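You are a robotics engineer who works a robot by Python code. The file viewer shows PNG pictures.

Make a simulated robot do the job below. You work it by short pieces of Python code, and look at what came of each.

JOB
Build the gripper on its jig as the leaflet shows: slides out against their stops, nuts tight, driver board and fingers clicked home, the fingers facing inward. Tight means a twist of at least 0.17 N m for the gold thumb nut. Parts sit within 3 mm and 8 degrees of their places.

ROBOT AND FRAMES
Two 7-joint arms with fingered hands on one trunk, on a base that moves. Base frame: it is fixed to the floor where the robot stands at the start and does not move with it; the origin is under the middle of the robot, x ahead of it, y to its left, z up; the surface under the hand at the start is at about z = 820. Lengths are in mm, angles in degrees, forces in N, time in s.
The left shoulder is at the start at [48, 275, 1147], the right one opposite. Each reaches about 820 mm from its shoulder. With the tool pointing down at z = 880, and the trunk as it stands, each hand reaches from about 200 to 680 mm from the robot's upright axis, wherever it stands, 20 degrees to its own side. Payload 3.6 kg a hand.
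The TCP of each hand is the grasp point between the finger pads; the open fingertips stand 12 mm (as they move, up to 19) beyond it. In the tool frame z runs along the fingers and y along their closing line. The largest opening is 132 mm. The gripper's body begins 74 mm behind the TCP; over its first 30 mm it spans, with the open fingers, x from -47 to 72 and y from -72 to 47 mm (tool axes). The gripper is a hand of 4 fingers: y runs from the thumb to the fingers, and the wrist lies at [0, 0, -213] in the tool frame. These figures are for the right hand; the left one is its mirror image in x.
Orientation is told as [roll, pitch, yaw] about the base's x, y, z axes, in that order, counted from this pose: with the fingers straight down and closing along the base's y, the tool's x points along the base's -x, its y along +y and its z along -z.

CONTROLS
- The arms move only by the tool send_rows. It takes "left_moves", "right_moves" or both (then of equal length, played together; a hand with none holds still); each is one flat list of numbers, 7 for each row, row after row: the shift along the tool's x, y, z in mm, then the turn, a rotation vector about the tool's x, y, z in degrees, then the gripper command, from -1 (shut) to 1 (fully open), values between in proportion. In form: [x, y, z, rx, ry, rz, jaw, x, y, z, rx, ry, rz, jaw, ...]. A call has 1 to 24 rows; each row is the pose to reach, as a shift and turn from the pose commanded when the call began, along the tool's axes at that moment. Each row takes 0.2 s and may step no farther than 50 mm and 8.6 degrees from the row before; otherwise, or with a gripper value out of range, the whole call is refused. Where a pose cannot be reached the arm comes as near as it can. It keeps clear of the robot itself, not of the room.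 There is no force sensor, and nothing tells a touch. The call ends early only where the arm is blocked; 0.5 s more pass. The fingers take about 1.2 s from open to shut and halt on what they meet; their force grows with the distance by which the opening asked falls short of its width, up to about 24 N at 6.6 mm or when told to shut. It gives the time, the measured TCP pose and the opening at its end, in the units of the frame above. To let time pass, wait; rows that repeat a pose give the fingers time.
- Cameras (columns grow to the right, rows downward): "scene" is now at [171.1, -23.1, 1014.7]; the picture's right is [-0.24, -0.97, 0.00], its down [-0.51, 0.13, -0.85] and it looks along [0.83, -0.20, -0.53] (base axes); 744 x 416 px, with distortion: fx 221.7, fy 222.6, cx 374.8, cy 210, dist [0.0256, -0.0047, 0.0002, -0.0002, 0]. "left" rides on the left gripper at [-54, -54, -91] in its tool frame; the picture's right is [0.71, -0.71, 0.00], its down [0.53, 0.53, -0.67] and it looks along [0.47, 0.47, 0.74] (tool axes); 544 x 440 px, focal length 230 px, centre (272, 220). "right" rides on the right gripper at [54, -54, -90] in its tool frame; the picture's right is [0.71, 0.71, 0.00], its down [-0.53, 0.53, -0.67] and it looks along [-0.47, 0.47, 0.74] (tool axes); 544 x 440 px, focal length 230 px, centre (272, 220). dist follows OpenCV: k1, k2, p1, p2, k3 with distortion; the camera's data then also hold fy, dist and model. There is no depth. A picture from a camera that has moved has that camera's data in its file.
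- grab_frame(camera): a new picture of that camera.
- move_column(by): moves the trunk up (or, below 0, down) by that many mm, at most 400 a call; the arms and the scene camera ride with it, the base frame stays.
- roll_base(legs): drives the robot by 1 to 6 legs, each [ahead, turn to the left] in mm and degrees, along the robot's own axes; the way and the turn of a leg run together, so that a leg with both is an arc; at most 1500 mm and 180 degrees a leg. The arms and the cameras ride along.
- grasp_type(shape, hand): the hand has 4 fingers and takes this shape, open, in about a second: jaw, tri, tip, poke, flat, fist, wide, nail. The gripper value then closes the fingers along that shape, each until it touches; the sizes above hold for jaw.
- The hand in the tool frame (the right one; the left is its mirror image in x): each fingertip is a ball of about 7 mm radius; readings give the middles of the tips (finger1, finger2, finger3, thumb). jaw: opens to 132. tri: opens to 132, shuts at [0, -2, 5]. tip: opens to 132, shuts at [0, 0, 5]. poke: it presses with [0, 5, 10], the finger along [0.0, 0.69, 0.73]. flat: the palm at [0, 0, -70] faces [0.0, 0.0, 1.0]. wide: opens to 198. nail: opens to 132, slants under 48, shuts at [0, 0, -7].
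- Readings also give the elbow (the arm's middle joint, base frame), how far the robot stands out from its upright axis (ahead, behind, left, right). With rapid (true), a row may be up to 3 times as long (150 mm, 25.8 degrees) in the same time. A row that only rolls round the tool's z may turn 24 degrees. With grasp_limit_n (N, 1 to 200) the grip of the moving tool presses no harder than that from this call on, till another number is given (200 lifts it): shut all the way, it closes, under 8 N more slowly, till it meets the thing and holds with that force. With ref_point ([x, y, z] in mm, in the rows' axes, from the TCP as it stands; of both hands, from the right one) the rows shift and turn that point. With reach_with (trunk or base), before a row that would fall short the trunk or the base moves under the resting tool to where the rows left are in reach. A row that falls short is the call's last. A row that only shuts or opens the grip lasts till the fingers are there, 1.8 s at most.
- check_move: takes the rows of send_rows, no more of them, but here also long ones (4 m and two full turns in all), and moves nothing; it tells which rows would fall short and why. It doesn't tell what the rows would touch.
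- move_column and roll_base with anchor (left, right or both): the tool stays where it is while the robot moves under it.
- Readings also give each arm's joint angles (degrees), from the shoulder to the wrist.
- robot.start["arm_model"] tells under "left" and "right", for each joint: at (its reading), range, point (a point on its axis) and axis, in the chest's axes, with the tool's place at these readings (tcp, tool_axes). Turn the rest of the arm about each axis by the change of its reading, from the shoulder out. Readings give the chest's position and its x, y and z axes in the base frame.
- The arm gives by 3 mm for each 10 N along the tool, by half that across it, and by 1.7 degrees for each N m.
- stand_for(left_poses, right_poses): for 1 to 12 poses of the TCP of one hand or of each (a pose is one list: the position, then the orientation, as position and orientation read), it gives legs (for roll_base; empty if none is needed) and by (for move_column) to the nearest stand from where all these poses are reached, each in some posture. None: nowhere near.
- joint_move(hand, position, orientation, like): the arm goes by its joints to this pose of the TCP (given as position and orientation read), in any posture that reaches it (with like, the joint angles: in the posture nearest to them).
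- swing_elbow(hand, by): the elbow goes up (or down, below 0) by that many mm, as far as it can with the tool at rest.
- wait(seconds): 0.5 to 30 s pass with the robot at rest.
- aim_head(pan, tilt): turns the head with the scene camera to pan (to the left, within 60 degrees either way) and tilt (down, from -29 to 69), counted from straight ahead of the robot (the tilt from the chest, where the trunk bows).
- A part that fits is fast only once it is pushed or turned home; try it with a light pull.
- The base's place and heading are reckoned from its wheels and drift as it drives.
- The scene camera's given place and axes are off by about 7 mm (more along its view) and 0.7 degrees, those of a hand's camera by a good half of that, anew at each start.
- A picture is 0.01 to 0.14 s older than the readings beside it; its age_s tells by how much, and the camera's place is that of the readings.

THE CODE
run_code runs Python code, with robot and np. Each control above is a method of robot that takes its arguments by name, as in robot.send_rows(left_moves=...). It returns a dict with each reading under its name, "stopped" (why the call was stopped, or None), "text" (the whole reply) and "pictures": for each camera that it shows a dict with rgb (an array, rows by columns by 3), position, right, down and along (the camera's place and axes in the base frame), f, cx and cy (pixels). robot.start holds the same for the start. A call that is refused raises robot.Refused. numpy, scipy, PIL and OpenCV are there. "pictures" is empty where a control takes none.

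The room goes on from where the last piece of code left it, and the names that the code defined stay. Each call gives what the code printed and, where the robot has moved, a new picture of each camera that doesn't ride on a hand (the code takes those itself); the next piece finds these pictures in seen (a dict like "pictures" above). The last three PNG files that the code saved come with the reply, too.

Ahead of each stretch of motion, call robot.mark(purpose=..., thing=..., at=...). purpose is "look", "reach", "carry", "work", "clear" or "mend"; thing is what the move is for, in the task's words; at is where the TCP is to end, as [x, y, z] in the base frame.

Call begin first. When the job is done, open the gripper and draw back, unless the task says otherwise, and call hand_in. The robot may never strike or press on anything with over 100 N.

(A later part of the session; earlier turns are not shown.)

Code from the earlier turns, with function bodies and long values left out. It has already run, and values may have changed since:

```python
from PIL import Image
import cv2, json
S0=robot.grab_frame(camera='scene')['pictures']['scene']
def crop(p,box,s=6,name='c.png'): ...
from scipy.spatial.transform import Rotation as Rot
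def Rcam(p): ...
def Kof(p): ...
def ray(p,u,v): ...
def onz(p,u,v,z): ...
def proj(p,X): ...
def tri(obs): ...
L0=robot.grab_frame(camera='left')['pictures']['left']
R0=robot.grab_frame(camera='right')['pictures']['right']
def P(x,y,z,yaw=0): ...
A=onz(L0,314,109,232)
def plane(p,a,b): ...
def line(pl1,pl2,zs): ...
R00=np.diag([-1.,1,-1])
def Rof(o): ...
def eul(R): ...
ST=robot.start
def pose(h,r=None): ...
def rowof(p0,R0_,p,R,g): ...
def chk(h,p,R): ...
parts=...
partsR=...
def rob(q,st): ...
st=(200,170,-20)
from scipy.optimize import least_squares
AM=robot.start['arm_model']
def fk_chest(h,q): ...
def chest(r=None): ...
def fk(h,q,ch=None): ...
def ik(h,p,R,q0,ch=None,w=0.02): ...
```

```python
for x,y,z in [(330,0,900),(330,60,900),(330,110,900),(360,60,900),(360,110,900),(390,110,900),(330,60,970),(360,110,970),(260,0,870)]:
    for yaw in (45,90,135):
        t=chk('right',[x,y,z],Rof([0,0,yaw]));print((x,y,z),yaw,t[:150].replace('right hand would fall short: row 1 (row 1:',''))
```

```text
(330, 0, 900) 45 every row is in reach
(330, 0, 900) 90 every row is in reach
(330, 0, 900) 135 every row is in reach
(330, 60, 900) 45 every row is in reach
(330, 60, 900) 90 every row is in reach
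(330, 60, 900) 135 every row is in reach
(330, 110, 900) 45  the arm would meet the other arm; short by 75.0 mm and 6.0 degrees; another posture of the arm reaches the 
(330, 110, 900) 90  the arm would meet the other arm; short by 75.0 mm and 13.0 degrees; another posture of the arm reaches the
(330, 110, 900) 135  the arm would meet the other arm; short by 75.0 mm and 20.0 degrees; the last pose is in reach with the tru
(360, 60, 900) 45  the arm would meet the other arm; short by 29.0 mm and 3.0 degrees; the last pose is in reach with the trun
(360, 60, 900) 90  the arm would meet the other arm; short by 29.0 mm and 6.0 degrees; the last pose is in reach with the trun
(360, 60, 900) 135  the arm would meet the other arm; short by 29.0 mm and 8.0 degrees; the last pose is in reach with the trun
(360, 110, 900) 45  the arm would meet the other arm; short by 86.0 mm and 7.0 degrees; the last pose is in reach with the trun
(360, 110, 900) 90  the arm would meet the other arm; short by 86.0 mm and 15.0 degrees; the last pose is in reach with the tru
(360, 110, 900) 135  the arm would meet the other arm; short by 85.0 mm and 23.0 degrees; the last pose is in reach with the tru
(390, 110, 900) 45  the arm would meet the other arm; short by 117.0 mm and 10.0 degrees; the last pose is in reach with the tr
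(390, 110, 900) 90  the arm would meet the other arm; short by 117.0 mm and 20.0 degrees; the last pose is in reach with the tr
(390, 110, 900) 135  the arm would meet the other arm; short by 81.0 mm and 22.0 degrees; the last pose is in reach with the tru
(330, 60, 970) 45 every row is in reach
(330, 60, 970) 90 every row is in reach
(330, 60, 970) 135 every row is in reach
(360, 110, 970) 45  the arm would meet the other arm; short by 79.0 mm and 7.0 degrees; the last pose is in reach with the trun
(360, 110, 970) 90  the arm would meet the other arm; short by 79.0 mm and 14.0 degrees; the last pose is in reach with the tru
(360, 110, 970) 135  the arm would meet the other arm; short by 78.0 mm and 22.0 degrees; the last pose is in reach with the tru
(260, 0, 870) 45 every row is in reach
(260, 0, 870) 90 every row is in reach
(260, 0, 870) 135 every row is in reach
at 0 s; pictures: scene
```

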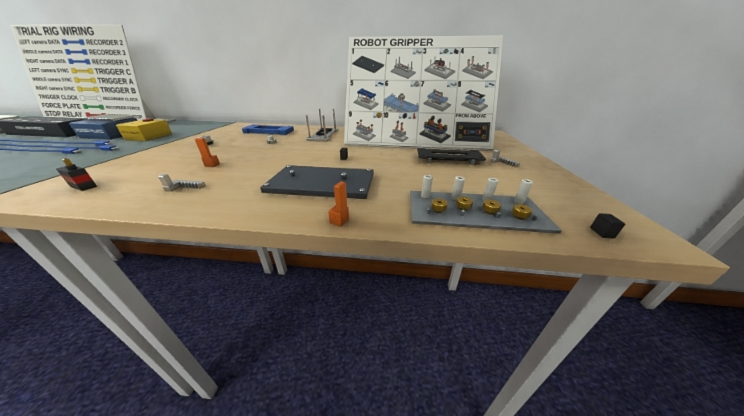

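```python
def upd(r):
    global ST
    if 'left_position' in r: ST=r
    if r.get('stopped'): print('STOPPED',r['stopped'])
    return r
def show(h=None):
    for k in ([h] if h else ['left','right']):
        print(k,ST[k+'_position'],ST[k+'_orientation'],'w',ST[k+'_grip_width'],'q',ST[k+'_joint angles'])
robot.mark(purpose='reach',thing='base plate with studs',at=[677,-49,1130])
r=upd(robot.roll_base(legs=[[0,35],[204,0],[94,-67]]))
print(r['text'])
```

```text
t: 6.7
left_position: [685.3, -23.2, 1130.8]
left_orientation: [0.1, 0.1, -33.1]
left_grip_width: 132.1
left_shape: jaw
left_fingertips: [[-73.0, 0.3, 5.4], [0.2, 73.3, 4.4], [73.0, 1.2, 5.1], [0.3, -72.5, 4.7]]
left_joint angles: [105.4, 38.0, -61.7, 84.0, -73.0, 107.3, -17.0]
left_elbow: [732.5, 247.0, 1247.5]
right_position: [431.8, -378.6, 1097.8]
right_orientation: [0.1, 0.1, -33.1]
right_grip_width: 131.9
right_shape: jaw
right_fingertips: [[71.4, -0.7, 4.6], [-0.1, 71.9, 5.0], [-71.1, 0.3, 5.1], [-0.1, -73.0, 5.2]]
right_joint angles: [75.9, 75.2, -39.8, 101.6, -77.4, 115.2, 137.4]
right_elbow: [175.0, -412.3, 1186.4]
trunk travel left (down, up): [-400.0, 276.0]
robot x, y, heading: [271.8, 152.8, -33.0]
stands out: [526.0, 261.0, 398.0, 600.0]
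chest position: [275.1, 149.8, 1123.1]
chest axes: [[0.8371, -0.5457, -0.0385], [0.5462, 0.8377, 0.0002], [0.0321, -0.0212, 0.9993]]
head pan, tilt: [-13.8, 31.6]
at 7 s; pictures: scene
```

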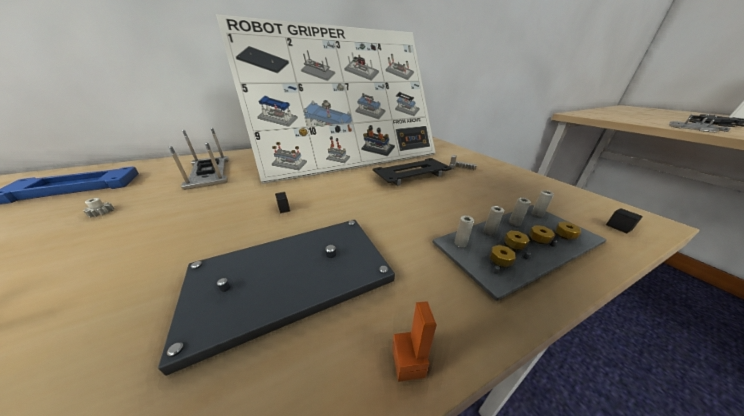

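```python
LOG=[]
def grab(c,n=1):
    ims=[]
    for i in range(n):
        r=robot.grab_frame(camera=c);p=dict(r['pictures'][c]);ims.append(p['rgb'].astype(np.float32))
    p['rgb']=np.clip(np.mean(ims,0)+.5,0,255).astype(np.uint8);p['cam']=c
    p['st']={k:v for k,v in ST.items() if k not in('pictures','text')}
    LOG.append(p);p['id']=len(LOG)-1;return p
S1=grab('scene',4);L1=grab('left',2);R1=grab('right',2)
print({k:v for k,v in S1.items() if k not in('rgb','st')})
crop(S1,(210,10,445,190),6.5,'a.png');crop(L1,(0,0,544,440),2,'b.png');crop(R1,(0,0,544,440),2,'c.png')
```

```text
{'position': array([ 399.2,   41.7, 1014.8]), 'right': array([-0.73, -0.68, -0.  ]), 'down': array([-0.36,  0.38, -0.85]), 'along': array([ 0.58, -0.62, -0.52]), 'f': 221.7, 'cx': 374.8, 'cy': 210.0, 'fy': 222.6, 'dist': array([ 0.03, -0.  ,  0.  , -0.  ,  0.  ]), 'model': 'radial', 'age_s': 0.12, 'cam': 'scene', 'id': 0}
at 7 s; pictures: a.png, b.png, c.png
```

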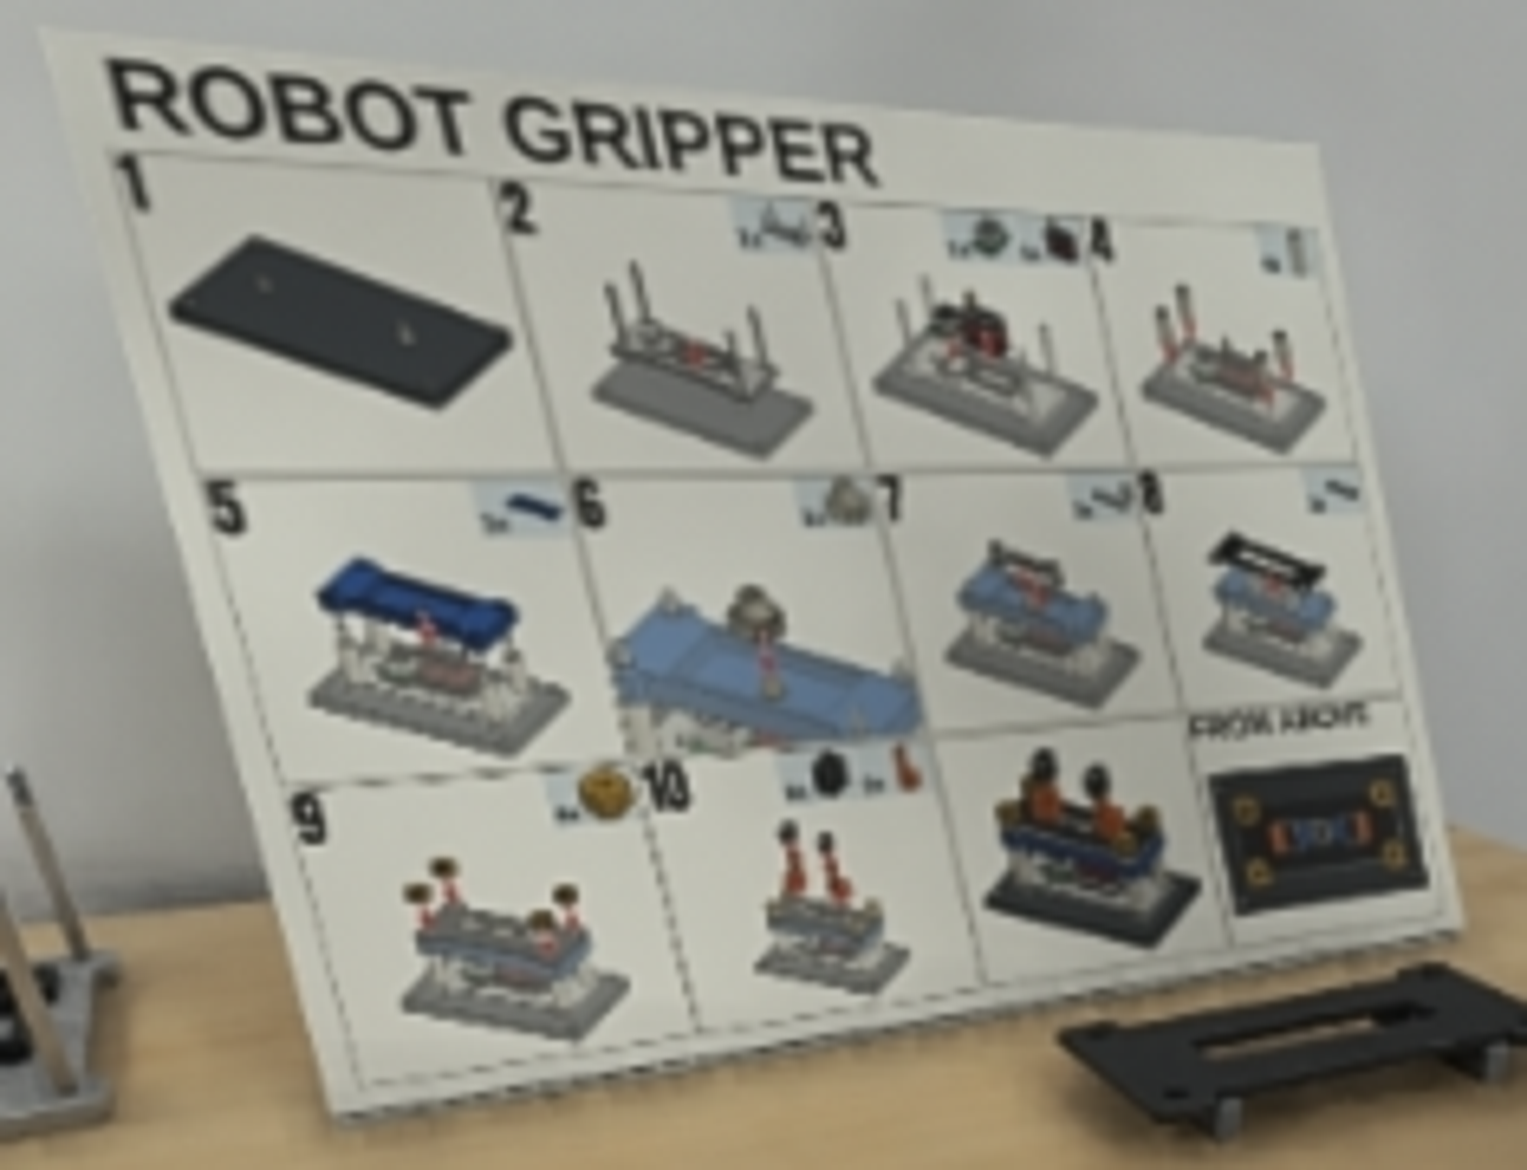

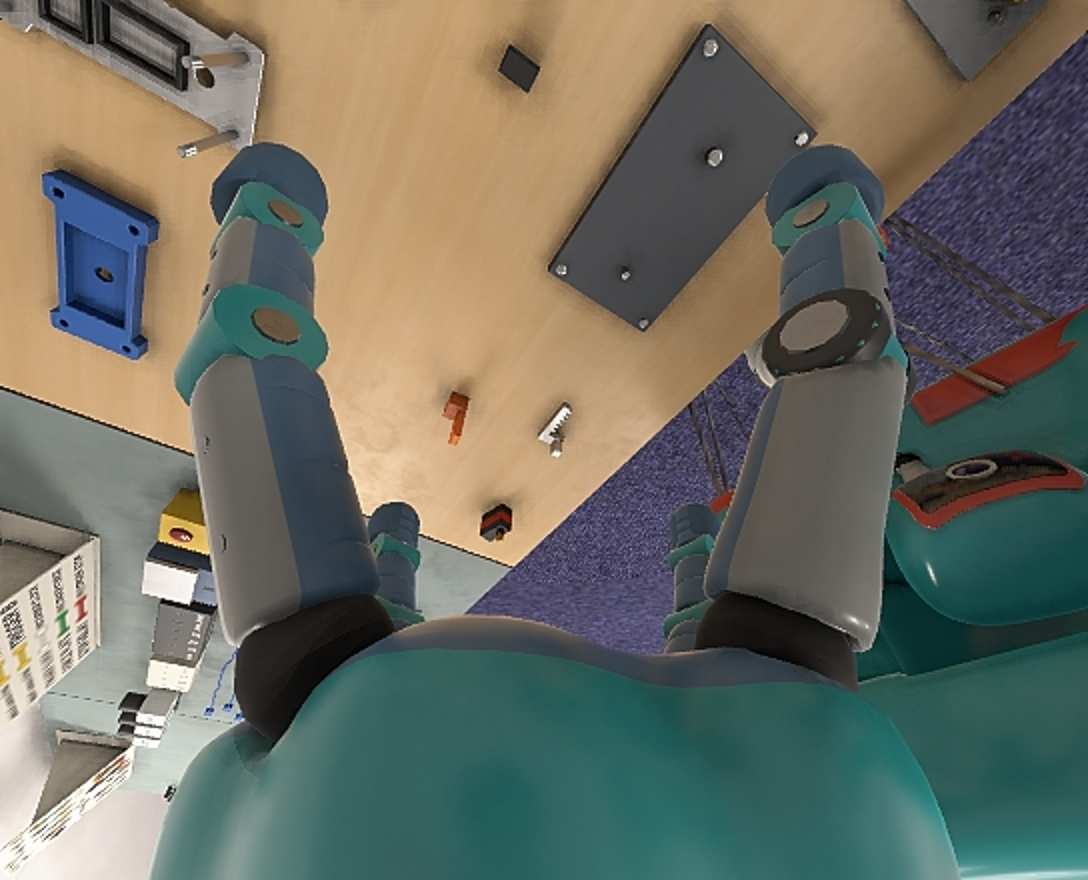

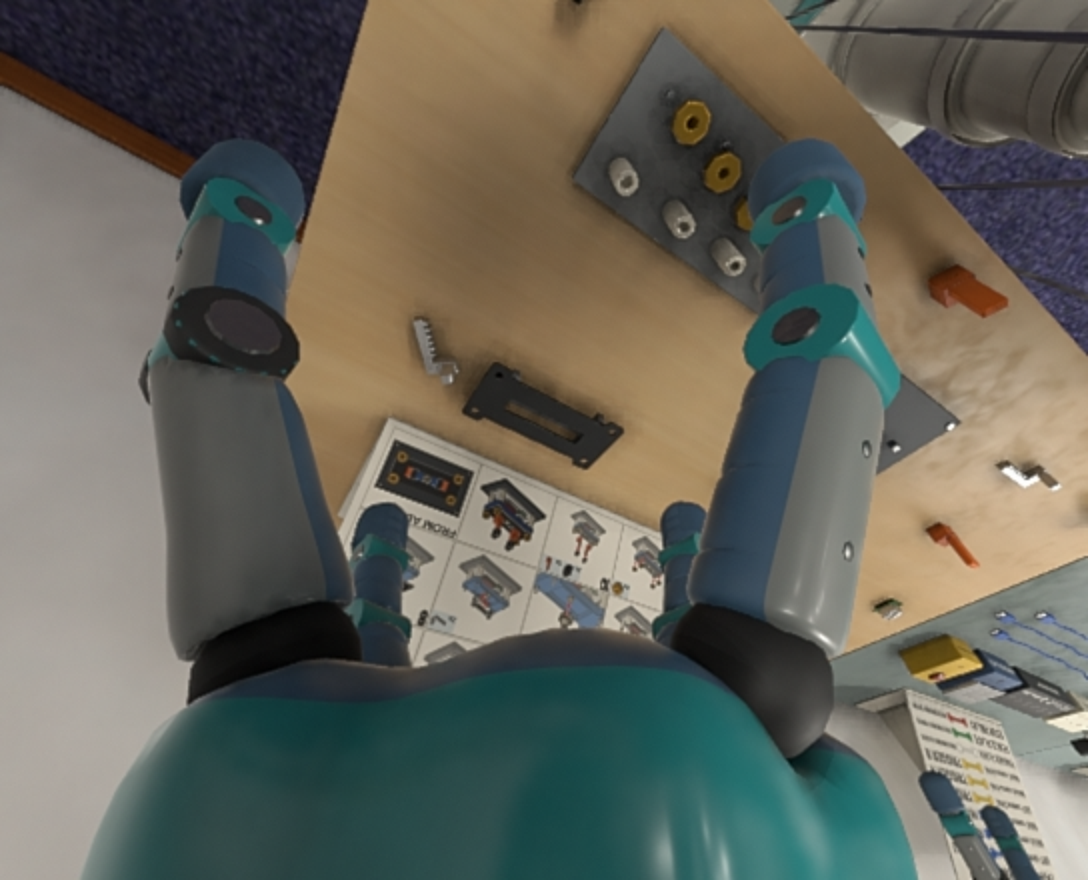

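```python
for p,st in ((L0,robot.start),(L1,L1['st']),(R0,robot.start),(R1,R1['st'])):
    h='left' if p is L0 or p is L1 else 'right'
    t,R=pose(h,st);print(h,R.T@(p['position']-t),R.T@p['along'],R.T@p['right'],R.T@p['down'])
print('leaf BL',tri([(S1,261.5,181.5),(S0,344,144)]))
print('leaf BR',tri([(S1,435,153.5),(R1,194.5,209),(S0,493,149)]))
print('leaf TL',tri([(S1,216,14),(S0,349,37)]))
print('leaf TR',tri([(S1,413,32),(S0,502,35)]))
print('pin R',tri([(S1,330.5,248),(L1,357.3,78.3),(S0,343.5,174),(R0,319.5,243)]))
print('pin L',tri([(S1,222.5,282.5),(L1,313,137),(R1,447.5,223.5)]))
print('scr FL',tri([(S1,175,349),(L1,322,162),(R1,475.5,213.5)]))
print('scr BL',tri([(S1,195,264),(L1,281,135)]))
print('scr BR',tri([(S1,352,222.5),(L1,355,23.5)]))
print('scr FR',tri([(S1,383.5,269),(L1,401,69.3)]))
print('stud NL',tri([(S1,171,148),(L1,92,75.5)]))
print('stud NR',tri([(S1,185,131.5),(L1,94,31)]))
```

```text
left [-53.39 -55.54 -90.28] [0.47 0.47 0.75] [ 0.71 -0.71 -0.  ] [ 0.53  0.53 -0.67]
left [-54.55 -52.99 -90.29] [0.47 0.47 0.74] [ 0.71 -0.71  0.  ] [ 0.53  0.53 -0.67]
right [ 55.71 -53.1  -89.71] [-0.48  0.47  0.74] [0.71 0.71 0.  ] [-0.53  0.52 -0.67]
right [ 54.44 -54.09 -89.9 ] [-0.47  0.47  0.74] [0.71 0.71 0.  ] [-0.53  0.53 -0.67]
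leaf BL (array([807.92, -90.4 , 843.17]), [array([-0.2,  0.6]), array([ 0.2, -0.4])])
leaf BR (array([ 674.82, -481.57,  835.03]), [array([-0.3,  0.1]), array([1.5, 2.2]), array([2.1, 1. ])])
leaf TL (array([ 927.58, -137.23, 1092.52]), [array([0.2, 0.4]), array([-0. , -0.2])])
leaf TR (array([ 786.95, -503.53, 1090.39]), [array([-0. ,  0.6]), array([ 0.1, -0.6])])
pin R (array([568.66, -61.09, 845.9 ]), [array([-3.1,  0.8]), array([ 2.8, -4.1]), array([1. , 2.5]), array([0.7, 2.7])])
pin L (array([603.02,  35.5 , 840.24]), [array([0.4, 4.7]), array([ 0.6, -2.4]), array([1.3, 2.5])])
scr FL (array([570.38,  79.68, 832.89]), [array([-0.2,  4.8]), array([ 0.2, -2. ]), array([1.3, 1.9])])
scr BL (array([656.23,  46.01, 841.76]), [array([-1. ,  0.1]), array([ 0.2, -0.5])])
scr BR (array([ 594.83, -114.31,  840.44]), [array([-3.9,  1.1]), array([ 4., -4.])])
scr FR (array([508.9 , -81.78, 838.65]), [array([-4.7,  1.6]), array([ 3.9, -2.7])])
stud NL (array([898.8 ,   0.08, 905.62]), [array([0.3, 0. ]), array([-0. ,  0.3])])
stud NR (array([875.31, -35.85, 928.16]), [array([10.4,  1.2]), array([-0.7, 14.7])])
at 7 s; pictures: none, as the robot has not moved
```

```python
from scipy.spatial.transform import Slerp
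TH=np.radians(-20);NU=np.array([np.cos(TH),np.sin(TH),0]);NV=np.array([-np.sin(TH),np.cos(TH),0]);EZ=np.array([0,0,1.])
def T(u,v,z): return u*NU+v*NV+z*EZ
def uv(p): p=np.array(p);return np.array([p@NU,p@NV,p[2]])
CAMT={'left':(np.array([-54,-54,-90.3]),np.array([[.7071,-.7071,0],[.526,.526,-.668],[.4723,.4723,.7439]]).T),
      'right':(np.array([54.3,-54,-89.9]),np.array([[.7071,.7071,0],[-.526,.526,-.668],[-.4723,.4723,.7439]]).T)}
CMD={h:pose(h) for h in('left','right')};GRIP={'left':1.,'right':1.}
def gval(w): return float(np.clip(2*w/132-1,-1,1))
def mkpath(h,wps,step=40,astep=7.5,rnd=40,ease=True,start=None):
    # wps: list of (p,R,g); returns list of (p,R,g) rows along a corner-rounded path
    p0,R0_=start or CMD[h];P_=[p0];Rs=[R0_];G=[GRIP[h]]
    for w in wps:
        P_.append(P_[-1] if w[0] is None else np.array(w[0],float));Rs.append(Rs[-1] if len(w)<2 or w[1] is None else w[1]);G.append(G[-1] if len(w)<3 or w[2] is None else w[2])
    P_=np.array(P_);n=len(P_)-1
    sl=Slerp(np.arange(n+1),Rot.from_matrix(np.array(Rs)))
    s=np.linspace(0,n,n*200+1);X=np.array([np.interp(s,np.arange(n+1),P_[:,k]) for k in range(3)]).T
    for i in range(1,n):
        la,lb=np.linalg.norm(P_[i]-P_[i-1]),np.linalg.norm(P_[i+1]-P_[i])
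        if min(la,lb)<1e-6 or rnd<=0: continue
        d=min(rnd,la*.5,lb*.5);sa,sb=i-d/la,i+d/lb;A=P_[i]+(P_[i-1]-P_[i])*d/la;B=P_[i]+(P_[i+1]-P_[i])*d/lb
        m=(s>=sa)&(s<=sb);t=np.where(s[m]<i,.5*(s[m]-sa)/(i-sa),.5+.5*(s[m]-i)/(sb-i))[:,None]
        X[m]=(1-t)**2*A+2*t*(1-t)*P_[i]+t*t*B
    RR=sl(s);dang=np.degrees((RR[:-1].inv()*RR[1:]).magnitude())
    c=np.r_[0,np.cumsum(np.maximum(np.linalg.norm(np.diff(X,axis=0),axis=1)/step,dang/astep)+1e-9)];L=c[-1]
    N=max(1,int(np.ceil(L+(1 if ease and L>1.5 else 0))))
    w=np.ones(N)
    if ease and N>2: w[0]=.55;w[-1]=.45
    cs=np.cumsum(w)/w.sum()*L;ss=np.clip(np.interp(cs,c,s),0,n);ss[-1]=n
    return [(np.array([np.interp(a,s,X[:,k]) for k in range(3)]),sl(a).as_matrix(),float(np.interp(a,np.arange(n+1),G))) for a in ss]
HIST=[]
def play(paths,trust=0.35,quiet=False,**kw):
    n=max(len(v) for v in paths.values());paths={h:list(v)+[v[-1]]*(n-len(v)) for h,v in paths.items()}
    nch=int(np.ceil(n/24));sz=int(np.ceil(n/nch))
    for i in range(0,n,sz):
        args={h+'_moves':[float(x) for p,R,g in v[i:i+sz] for x in rowof(*CMD[h],p,R,g)] for h,v in paths.items()}
        r=upd(robot.send_rows(**args,**kw))
        for h,v in paths.items():
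            p,R,g=v[i:i+sz][-1];CMD[h]=(p,R);GRIP[h]=g
        if r.get('stopped') or 'short' in r['text'] or 'blocked' in r['text']:
            print([l for l in r['text'].split('\n') if 'short' in l or 'block' in l or 'stop' in l])
            for h in paths: CMD[h]=pose(h)
            break
    for h in paths:
        p,R=CMD[h];pm,Rm=pose(h);e=pm-p;er=Rot.from_matrix(Rm@R.T).as_rotvec(degrees=True)
        HIST.append((h,p,R,pm,Rm,ST['t']))
        if not quiet: print(h,'t',ST['t'],'at',pm,ST[h+'_orientation'],'err',e,er,'w',ST[h+'_grip_width'],'q',np.round(ST[h+'_joint angles']).astype(int))
        if trust: CMD[h]=(p+trust*e,Rot.from_rotvec(np.radians(er)*trust).as_matrix()@R)
    return r
def go(h,wps,step=40,astep=7.5,rnd=40,ease=True,**kw): return play({h:mkpath(h,wps,step,astep,rnd,ease)},**kw)
def test(h,path):
    k=max(1,int(np.ceil(len(path)/24)));pp=path[::-1][::k][::-1]
    r=robot.check_move(**{h+'_moves':[float(x) for p,R,g in pp for x in rowof(*CMD[h],p,R,g)]});return r['text'].split('\n')[0]
def campose_to_tool(h,c,view,roll,row=165):
    # tool pose such that image row `row` (centre column) looks along view
    view=view/np.linalg.norm(view);a=np.arctan2(row-220,229.6)
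    x=np.cross(EZ,view);x/=np.linalg.norm(x);y=np.cross(view,x);Rv=np.array([x,y,view]).T@Rot.from_euler('z',roll,degrees=True).as_matrix()
    Rc=Rv@Rot.from_euler('x',a).as_matrix();U,_,Vt=np.linalg.svd(CAMT[h][1]);R=Rc@(U@Vt).T
    return c-R@CAMT[h][0],R
view=T(np.cos(np.radians(22)),0,-np.sin(np.radians(22)))
for roll in (-90,-60,-30,0,30,60,90):
    p,R=campose_to_tool('right',T(660,-110,1015),view,roll)
    q,e1,e2=ik('right',p,R,ST['right_joint angles']);print(roll,uv(p),eul(R),uv(R[:,2]),q.round(0),round(e1,1),round(e2,1))
```

```text
-90 [767.19 -85.5  971.92] [-67.16 -31.97  27.12] [ 0.82 -0.48 -0.33] [  84.   42.  -89.  101. -164.   87.  142.] 0.0 0.0
-60 [771.77 -88.89 983.25] [-36.41 -46.87  -4.31] [ 0.73 -0.41 -0.55] [  77.   42.  -70.   98. -152.   87.  150.] 0.0 0.0
-30 [775.1  -97.93 991.5 ] [  3.63 -44.49 -45.  ] [ 0.66 -0.24 -0.71] [  73.   44.  -57.   94. -139.   82.  161.] 0.0 0.0
0 [ 776.29 -110.21  994.44] [ 30.28 -26.76 -72.36] [ 0.64  0.   -0.77] [  67.   46.  -44.   90. -126.   76.  172.] 0.0 0.0
30 [ 775.02 -122.43  991.3 ] [ 44.55  -2.59 -87.54] [ 0.66  0.24 -0.71] [  52.   30.  -10.   87. -132.   84.  172.] 0.0 0.0
60 [ 771.63 -131.33  982.91] [ 52.99  23.94 -97.4 ] [ 0.73  0.41 -0.55] [  95.   66. -106.   89.  -40.   11.  172.] 0.0 0.0
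90 [ 767.03 -134.5   971.53] [  58.11   51.43 -105.64] [ 0.82  0.48 -0.33] [ 68.  68. -77.  91. -29.   7. 172.] 0.0 0.0
at 7 s; pictures: none, as the robot has not moved
```

```python
p,R=campose_to_tool('right',T(655,-70,1012),view,-45)
path=mkpath('right',[(p,R)])
t=test('right',path);print(t,len(path))
if 'every' in t:
    robot.mark(purpose='look',thing='leaflet',at=list(map(float,p)))
    play({'right':path})
    R2=grab('right',4)
    im=Image.fromarray(R2['rgb']).rotate(180).resize((1632,1320),Image.BICUBIC);im.save('a.png')
```

```text
every row is in reach 9
right t 9.6 at [ 703.6 -314.4  985.6] [-16.0, -48.1, -25.3] err [-0.64 -1.86  0.67] [-0.07  0.1  -0.22] w 132.0 q [  80   40  -68   97 -144   88  162]
at 10 s; pictures: scene, a.png
```

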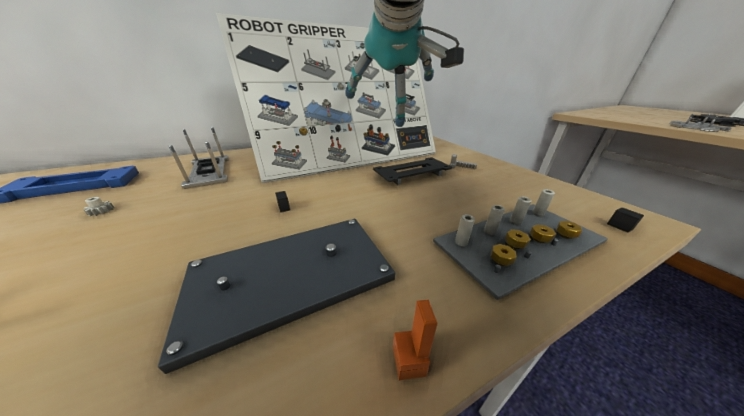

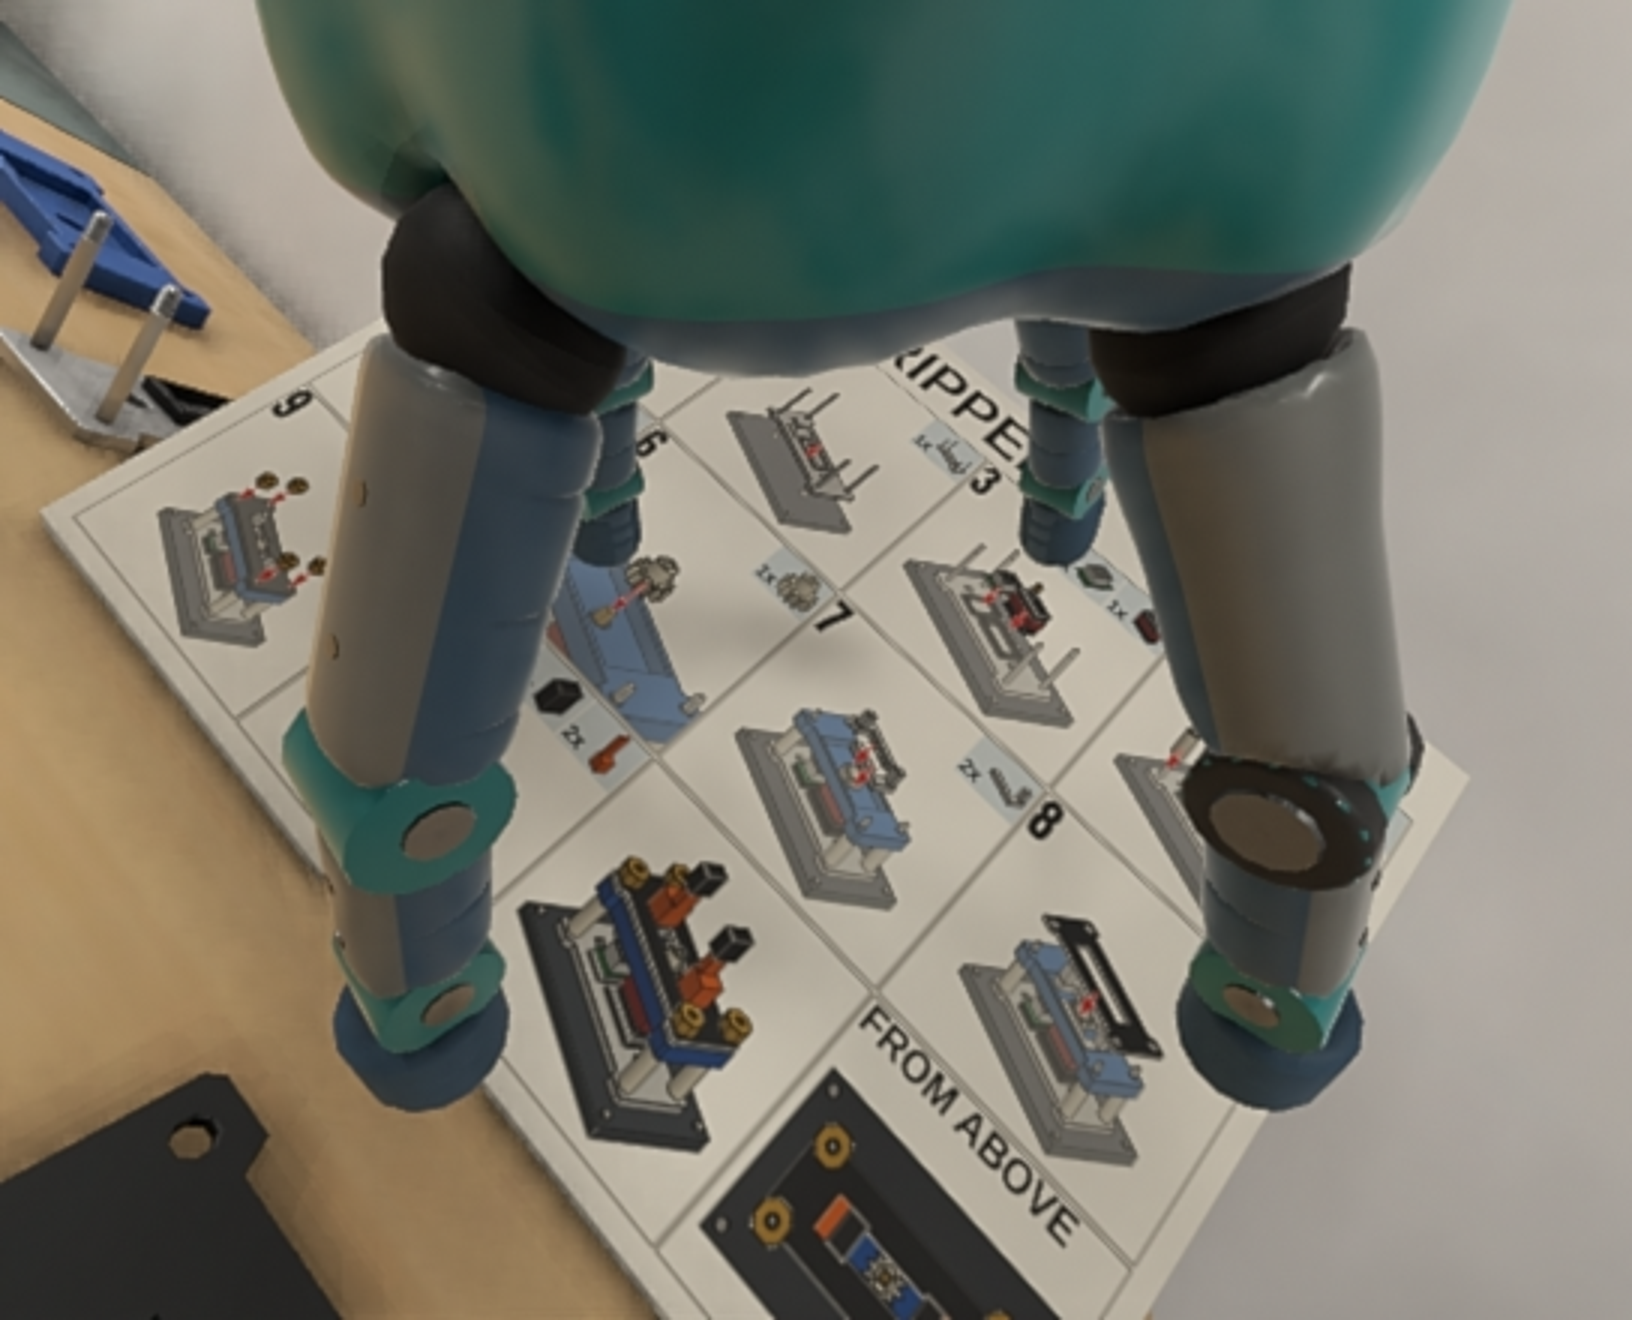

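```python
def unrot(x,y): return (543-((x+.5)/3-.5),439-((y+.5)/3-.5))
src=np.float32([unrot(838,597),unrot(1050,785),unrot(875,990),unrot(660,757)])
W,Hh=760,640
dst=np.float32([[2*W,Hh],[3*W,Hh],[3*W,2*Hh],[2*W,2*Hh]])
Hm=cv2.getPerspectiveTransform(src,dst)
big=cv2.warpPerspective(R2['rgb'],Hm,(4*W,3*Hh),flags=cv2.INTER_CUBIC)
Image.fromarray(big[2*Hh-30:,2*W-200:]).save('a.png')
Image.fromarray(big[Hh:2*Hh+150,W+200:4*W-100]).resize((1700,678)).save('b.png')
Image.fromarray(big[:Hh,W:3*W]).save('c.png')
```

```text
at 10 s; pictures: a.png, b.png, c.png
```

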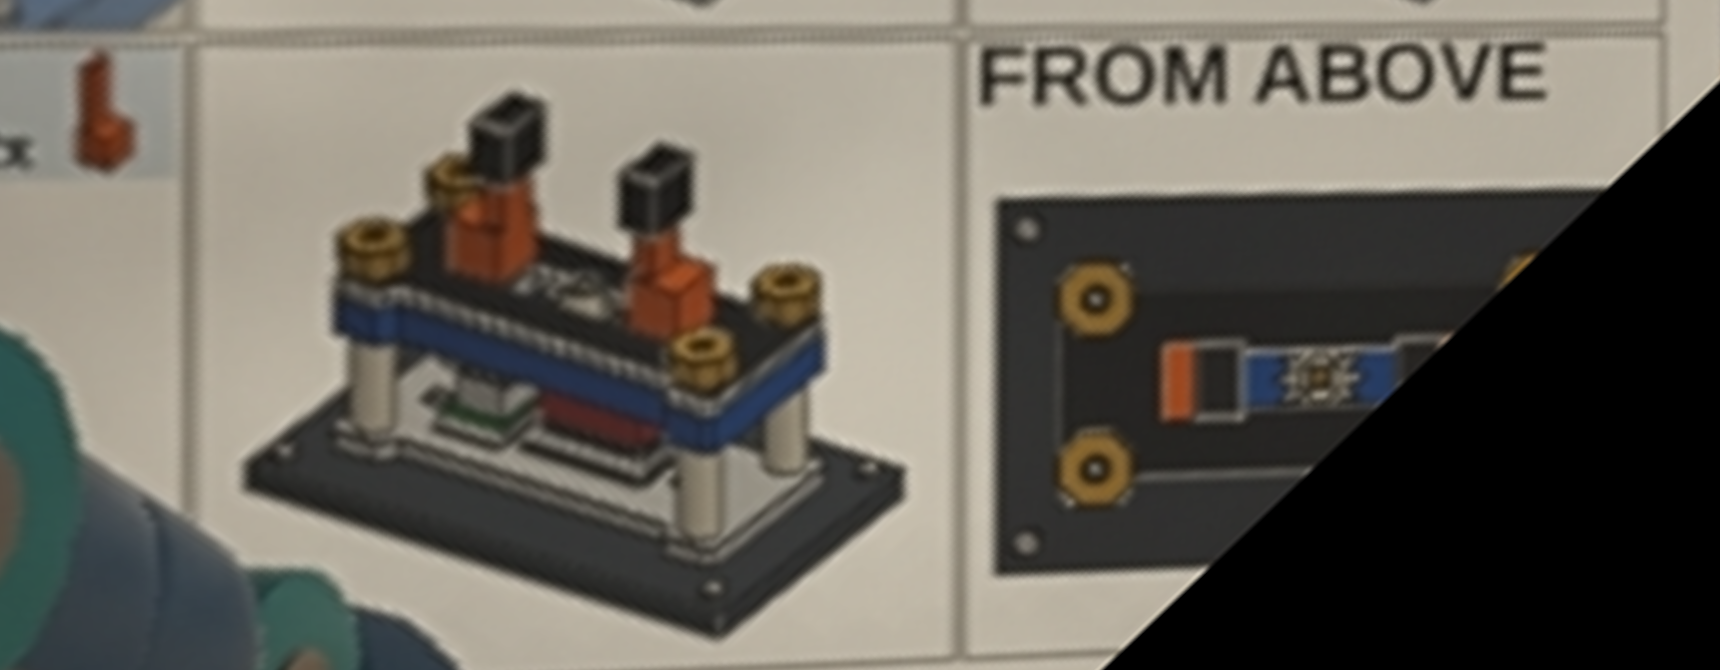

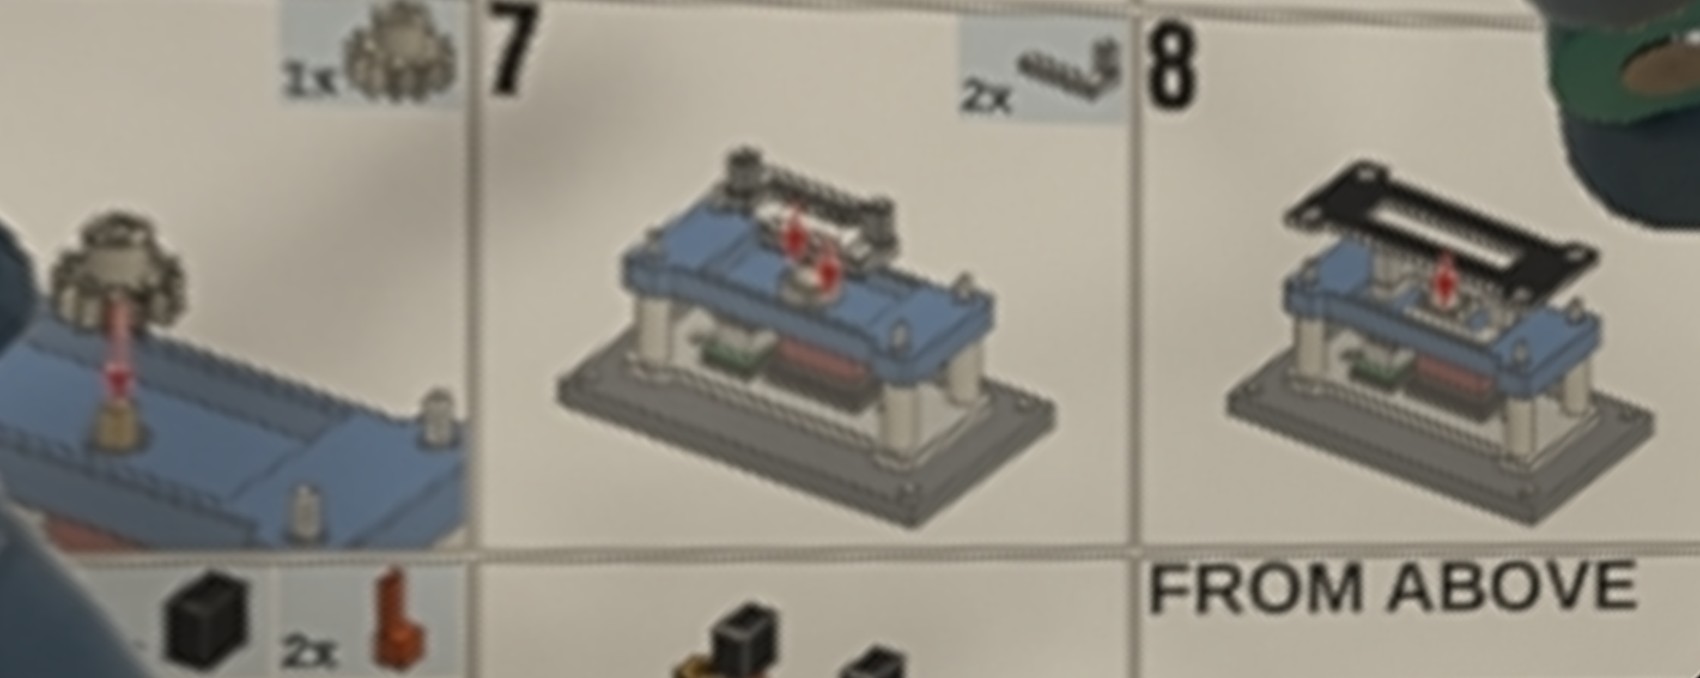

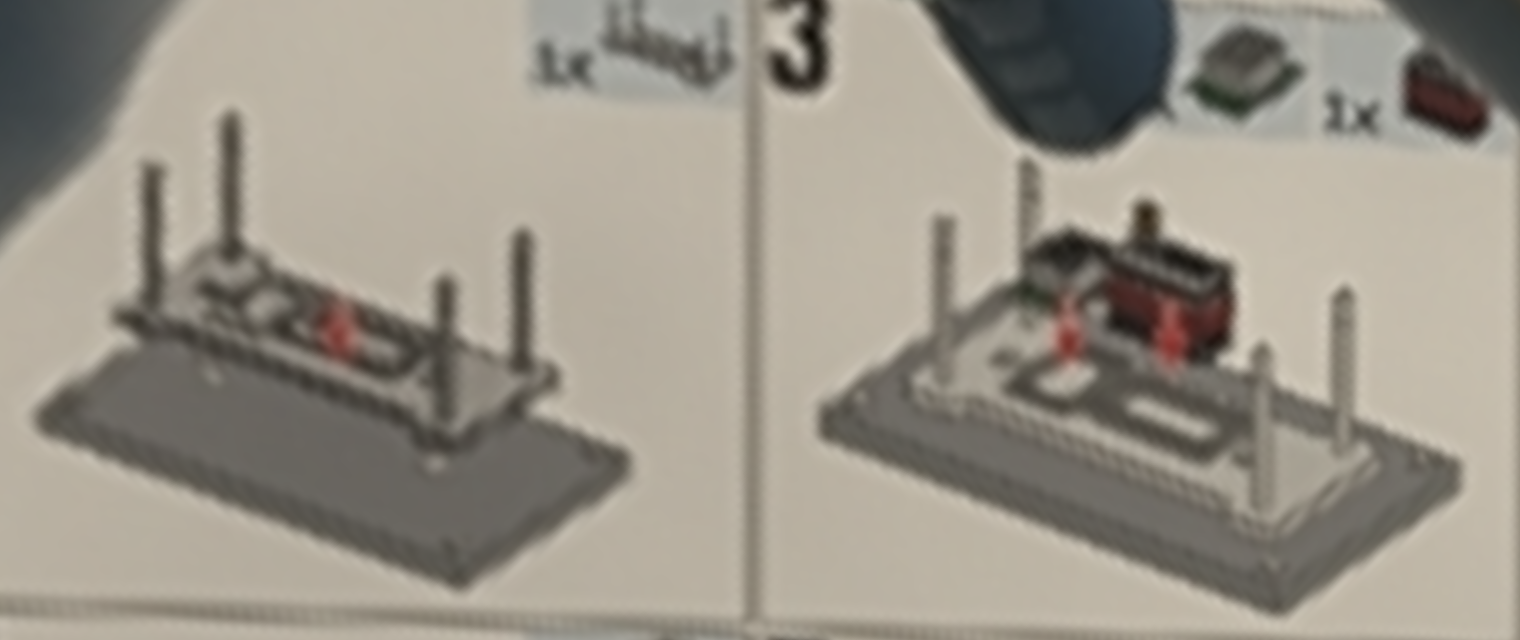

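```python
def orth(M): U,_,Vt=np.linalg.svd(M);return U@Vt
def toolcam(h): return dict(position=CAMT[h][0],right=orth(CAMT[h][1])[:,0],down=orth(CAMT[h][1])[:,1],along=orth(CAMT[h][1])[:,2],f=229.6,cx=272.,cy=220.)
def ballpts(cam,c,r,n=40):
    d=np.array(c)-cam['position'];D=np.linalg.norm(d);d/=D;a=np.cross(d,[.3,.5,.1]);a/=np.linalg.norm(a);b=np.cross(d,a);t=np.linspace(0,2*np.pi,n)
    return np.array(c)-d*r*r/D+r*np.sqrt(1-(r/D)**2)*(np.outer(np.cos(t),a)+np.outer(np.sin(t),b))
def view_(p,box=None,s=3,lines=(),pts=(),name='a.png',cam=None,grid=0,gamma=1,ret=False):
    cam=cam or p;rgb=p['rgb'];box=box or (0,0,rgb.shape[1],rgb.shape[0]);box=[int(round(b)) for b in box]
    if gamma!=1: rgb=(255*(rgb/255.)**gamma).astype(np.uint8)
    im=Image.fromarray(rgb).crop(box);im=np.array(im.resize((int(im.width*s),int(im.height*s)),Image.BICUBIC))
    f=lambda q:(q-np.array(box[:2])+.5)*s-.5
    if grid:
        for x in range(-(-box[0]//grid)*grid,box[2],grid):
            X=int(round(f(np.array([x,0]))[0]));cv2.line(im,(X,0),(X,8),(255,255,0),1);cv2.putText(im,str(x),(X-12,22),0,.42,(255,255,0),1)
        for y in range(-(-box[1]//grid)*grid,box[3],grid):
            Y=int(round(f(np.array([0,y]))[1]));cv2.line(im,(0,Y),(8,Y),(255,255,0),1);cv2.putText(im,str(y),(10,Y+4),0,.42,(255,255,0),1)
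    for L in lines:
        col=(0,255,0)
        if isinstance(L,tuple): L,col=L
        L=np.array(L,float)
        if ((L-cam['position'])@cam['along']).min()<5: continue
        cv2.polylines(im,[np.round(f(proj(cam,L))*16).astype(np.int32)],False,col,1,cv2.LINE_AA,4)
    for X in pts:
        q=f(proj(cam,X)[0]) if len(X)==3 else f(np.array(X));cv2.drawMarker(im,tuple(int(round(v)) for v in q),(255,0,255),cv2.MARKER_CROSS,9,1)
    if ret: return im
    Image.fromarray(im).save(name)
ims=[]
for h,p in (('left',L1),('right',R2)):
    cam=toolcam(h);tips=p['st'][h+'_fingertips']
    ims.append(view_(p,(70,55,470,300),3.5,[ballpts(cam,t,7) for t in tips],tips,cam=cam,grid=20,ret=True,gamma=.7))
Image.fromarray(ims[0]).save('a.png');Image.fromarray(ims[1]).save('b.png')
```

```text
at 10 s; pictures: a.png, b.png
```

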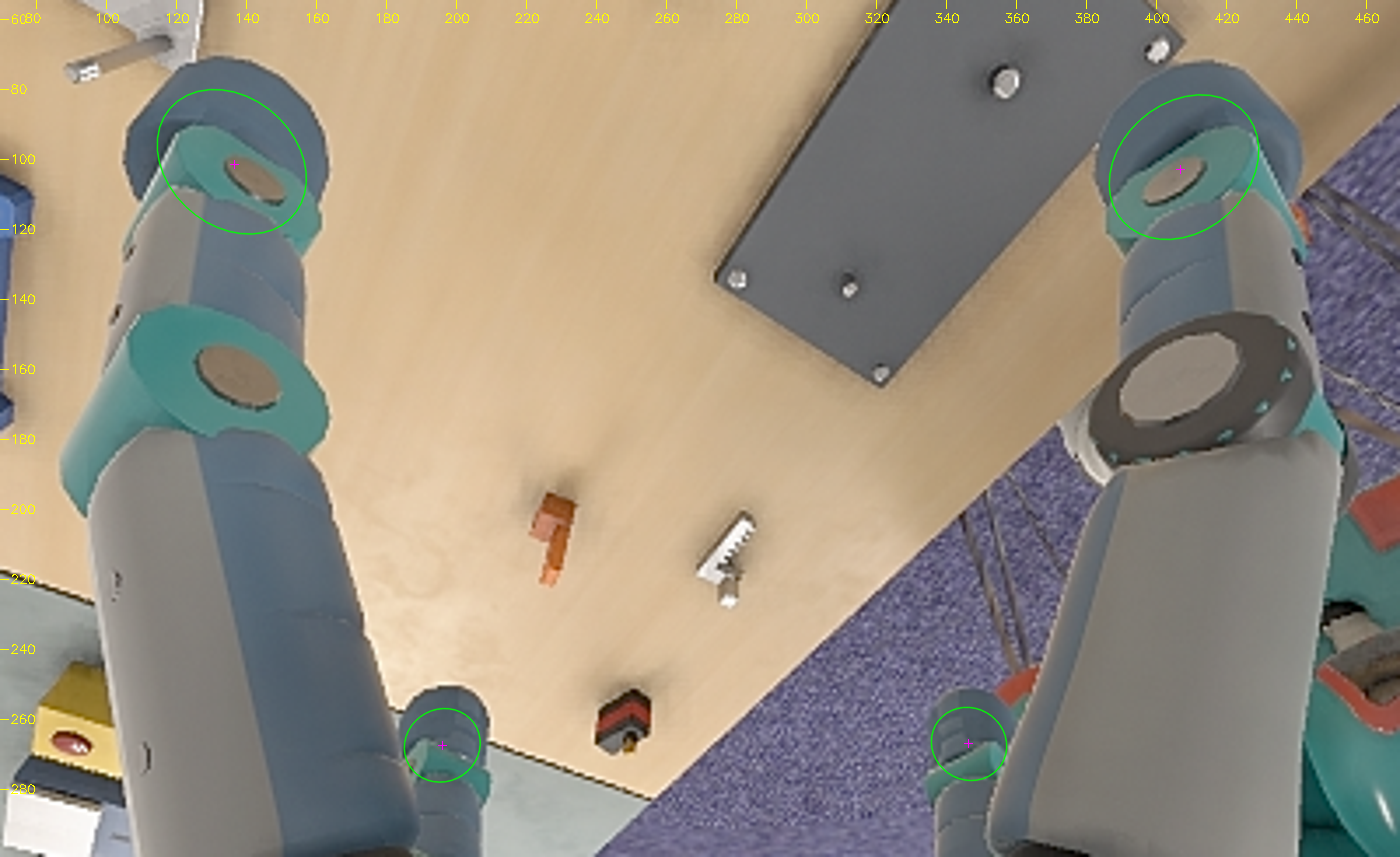

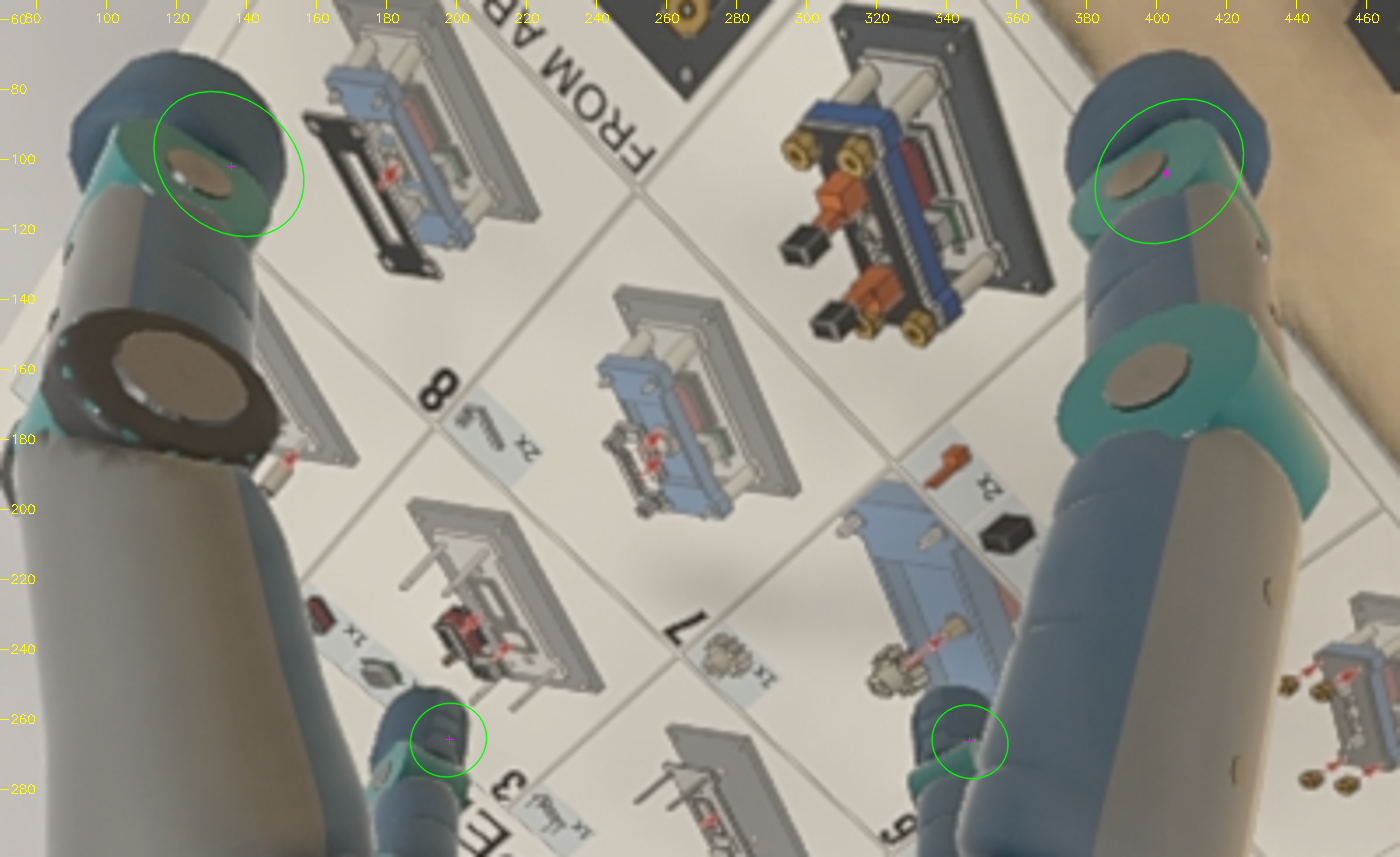

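```python
S2=grab('scene',4)
print(S1['position'],S2['position'],S1['along']*100,S2['along']*100)
view_(L1,(0,0,150,190),7,grid=10,name='a.png');view_(S2,(0,115,250,230),6.5,grid=10,name='b.png')
```

```text
[ 399.2   41.7 1014.8] [ 399.8   41.7 1013.1] [ 58.14 -62.17 -52.49] [ 58.16 -62.11 -52.53]
at 10 s; pictures: a.png, b.png
```

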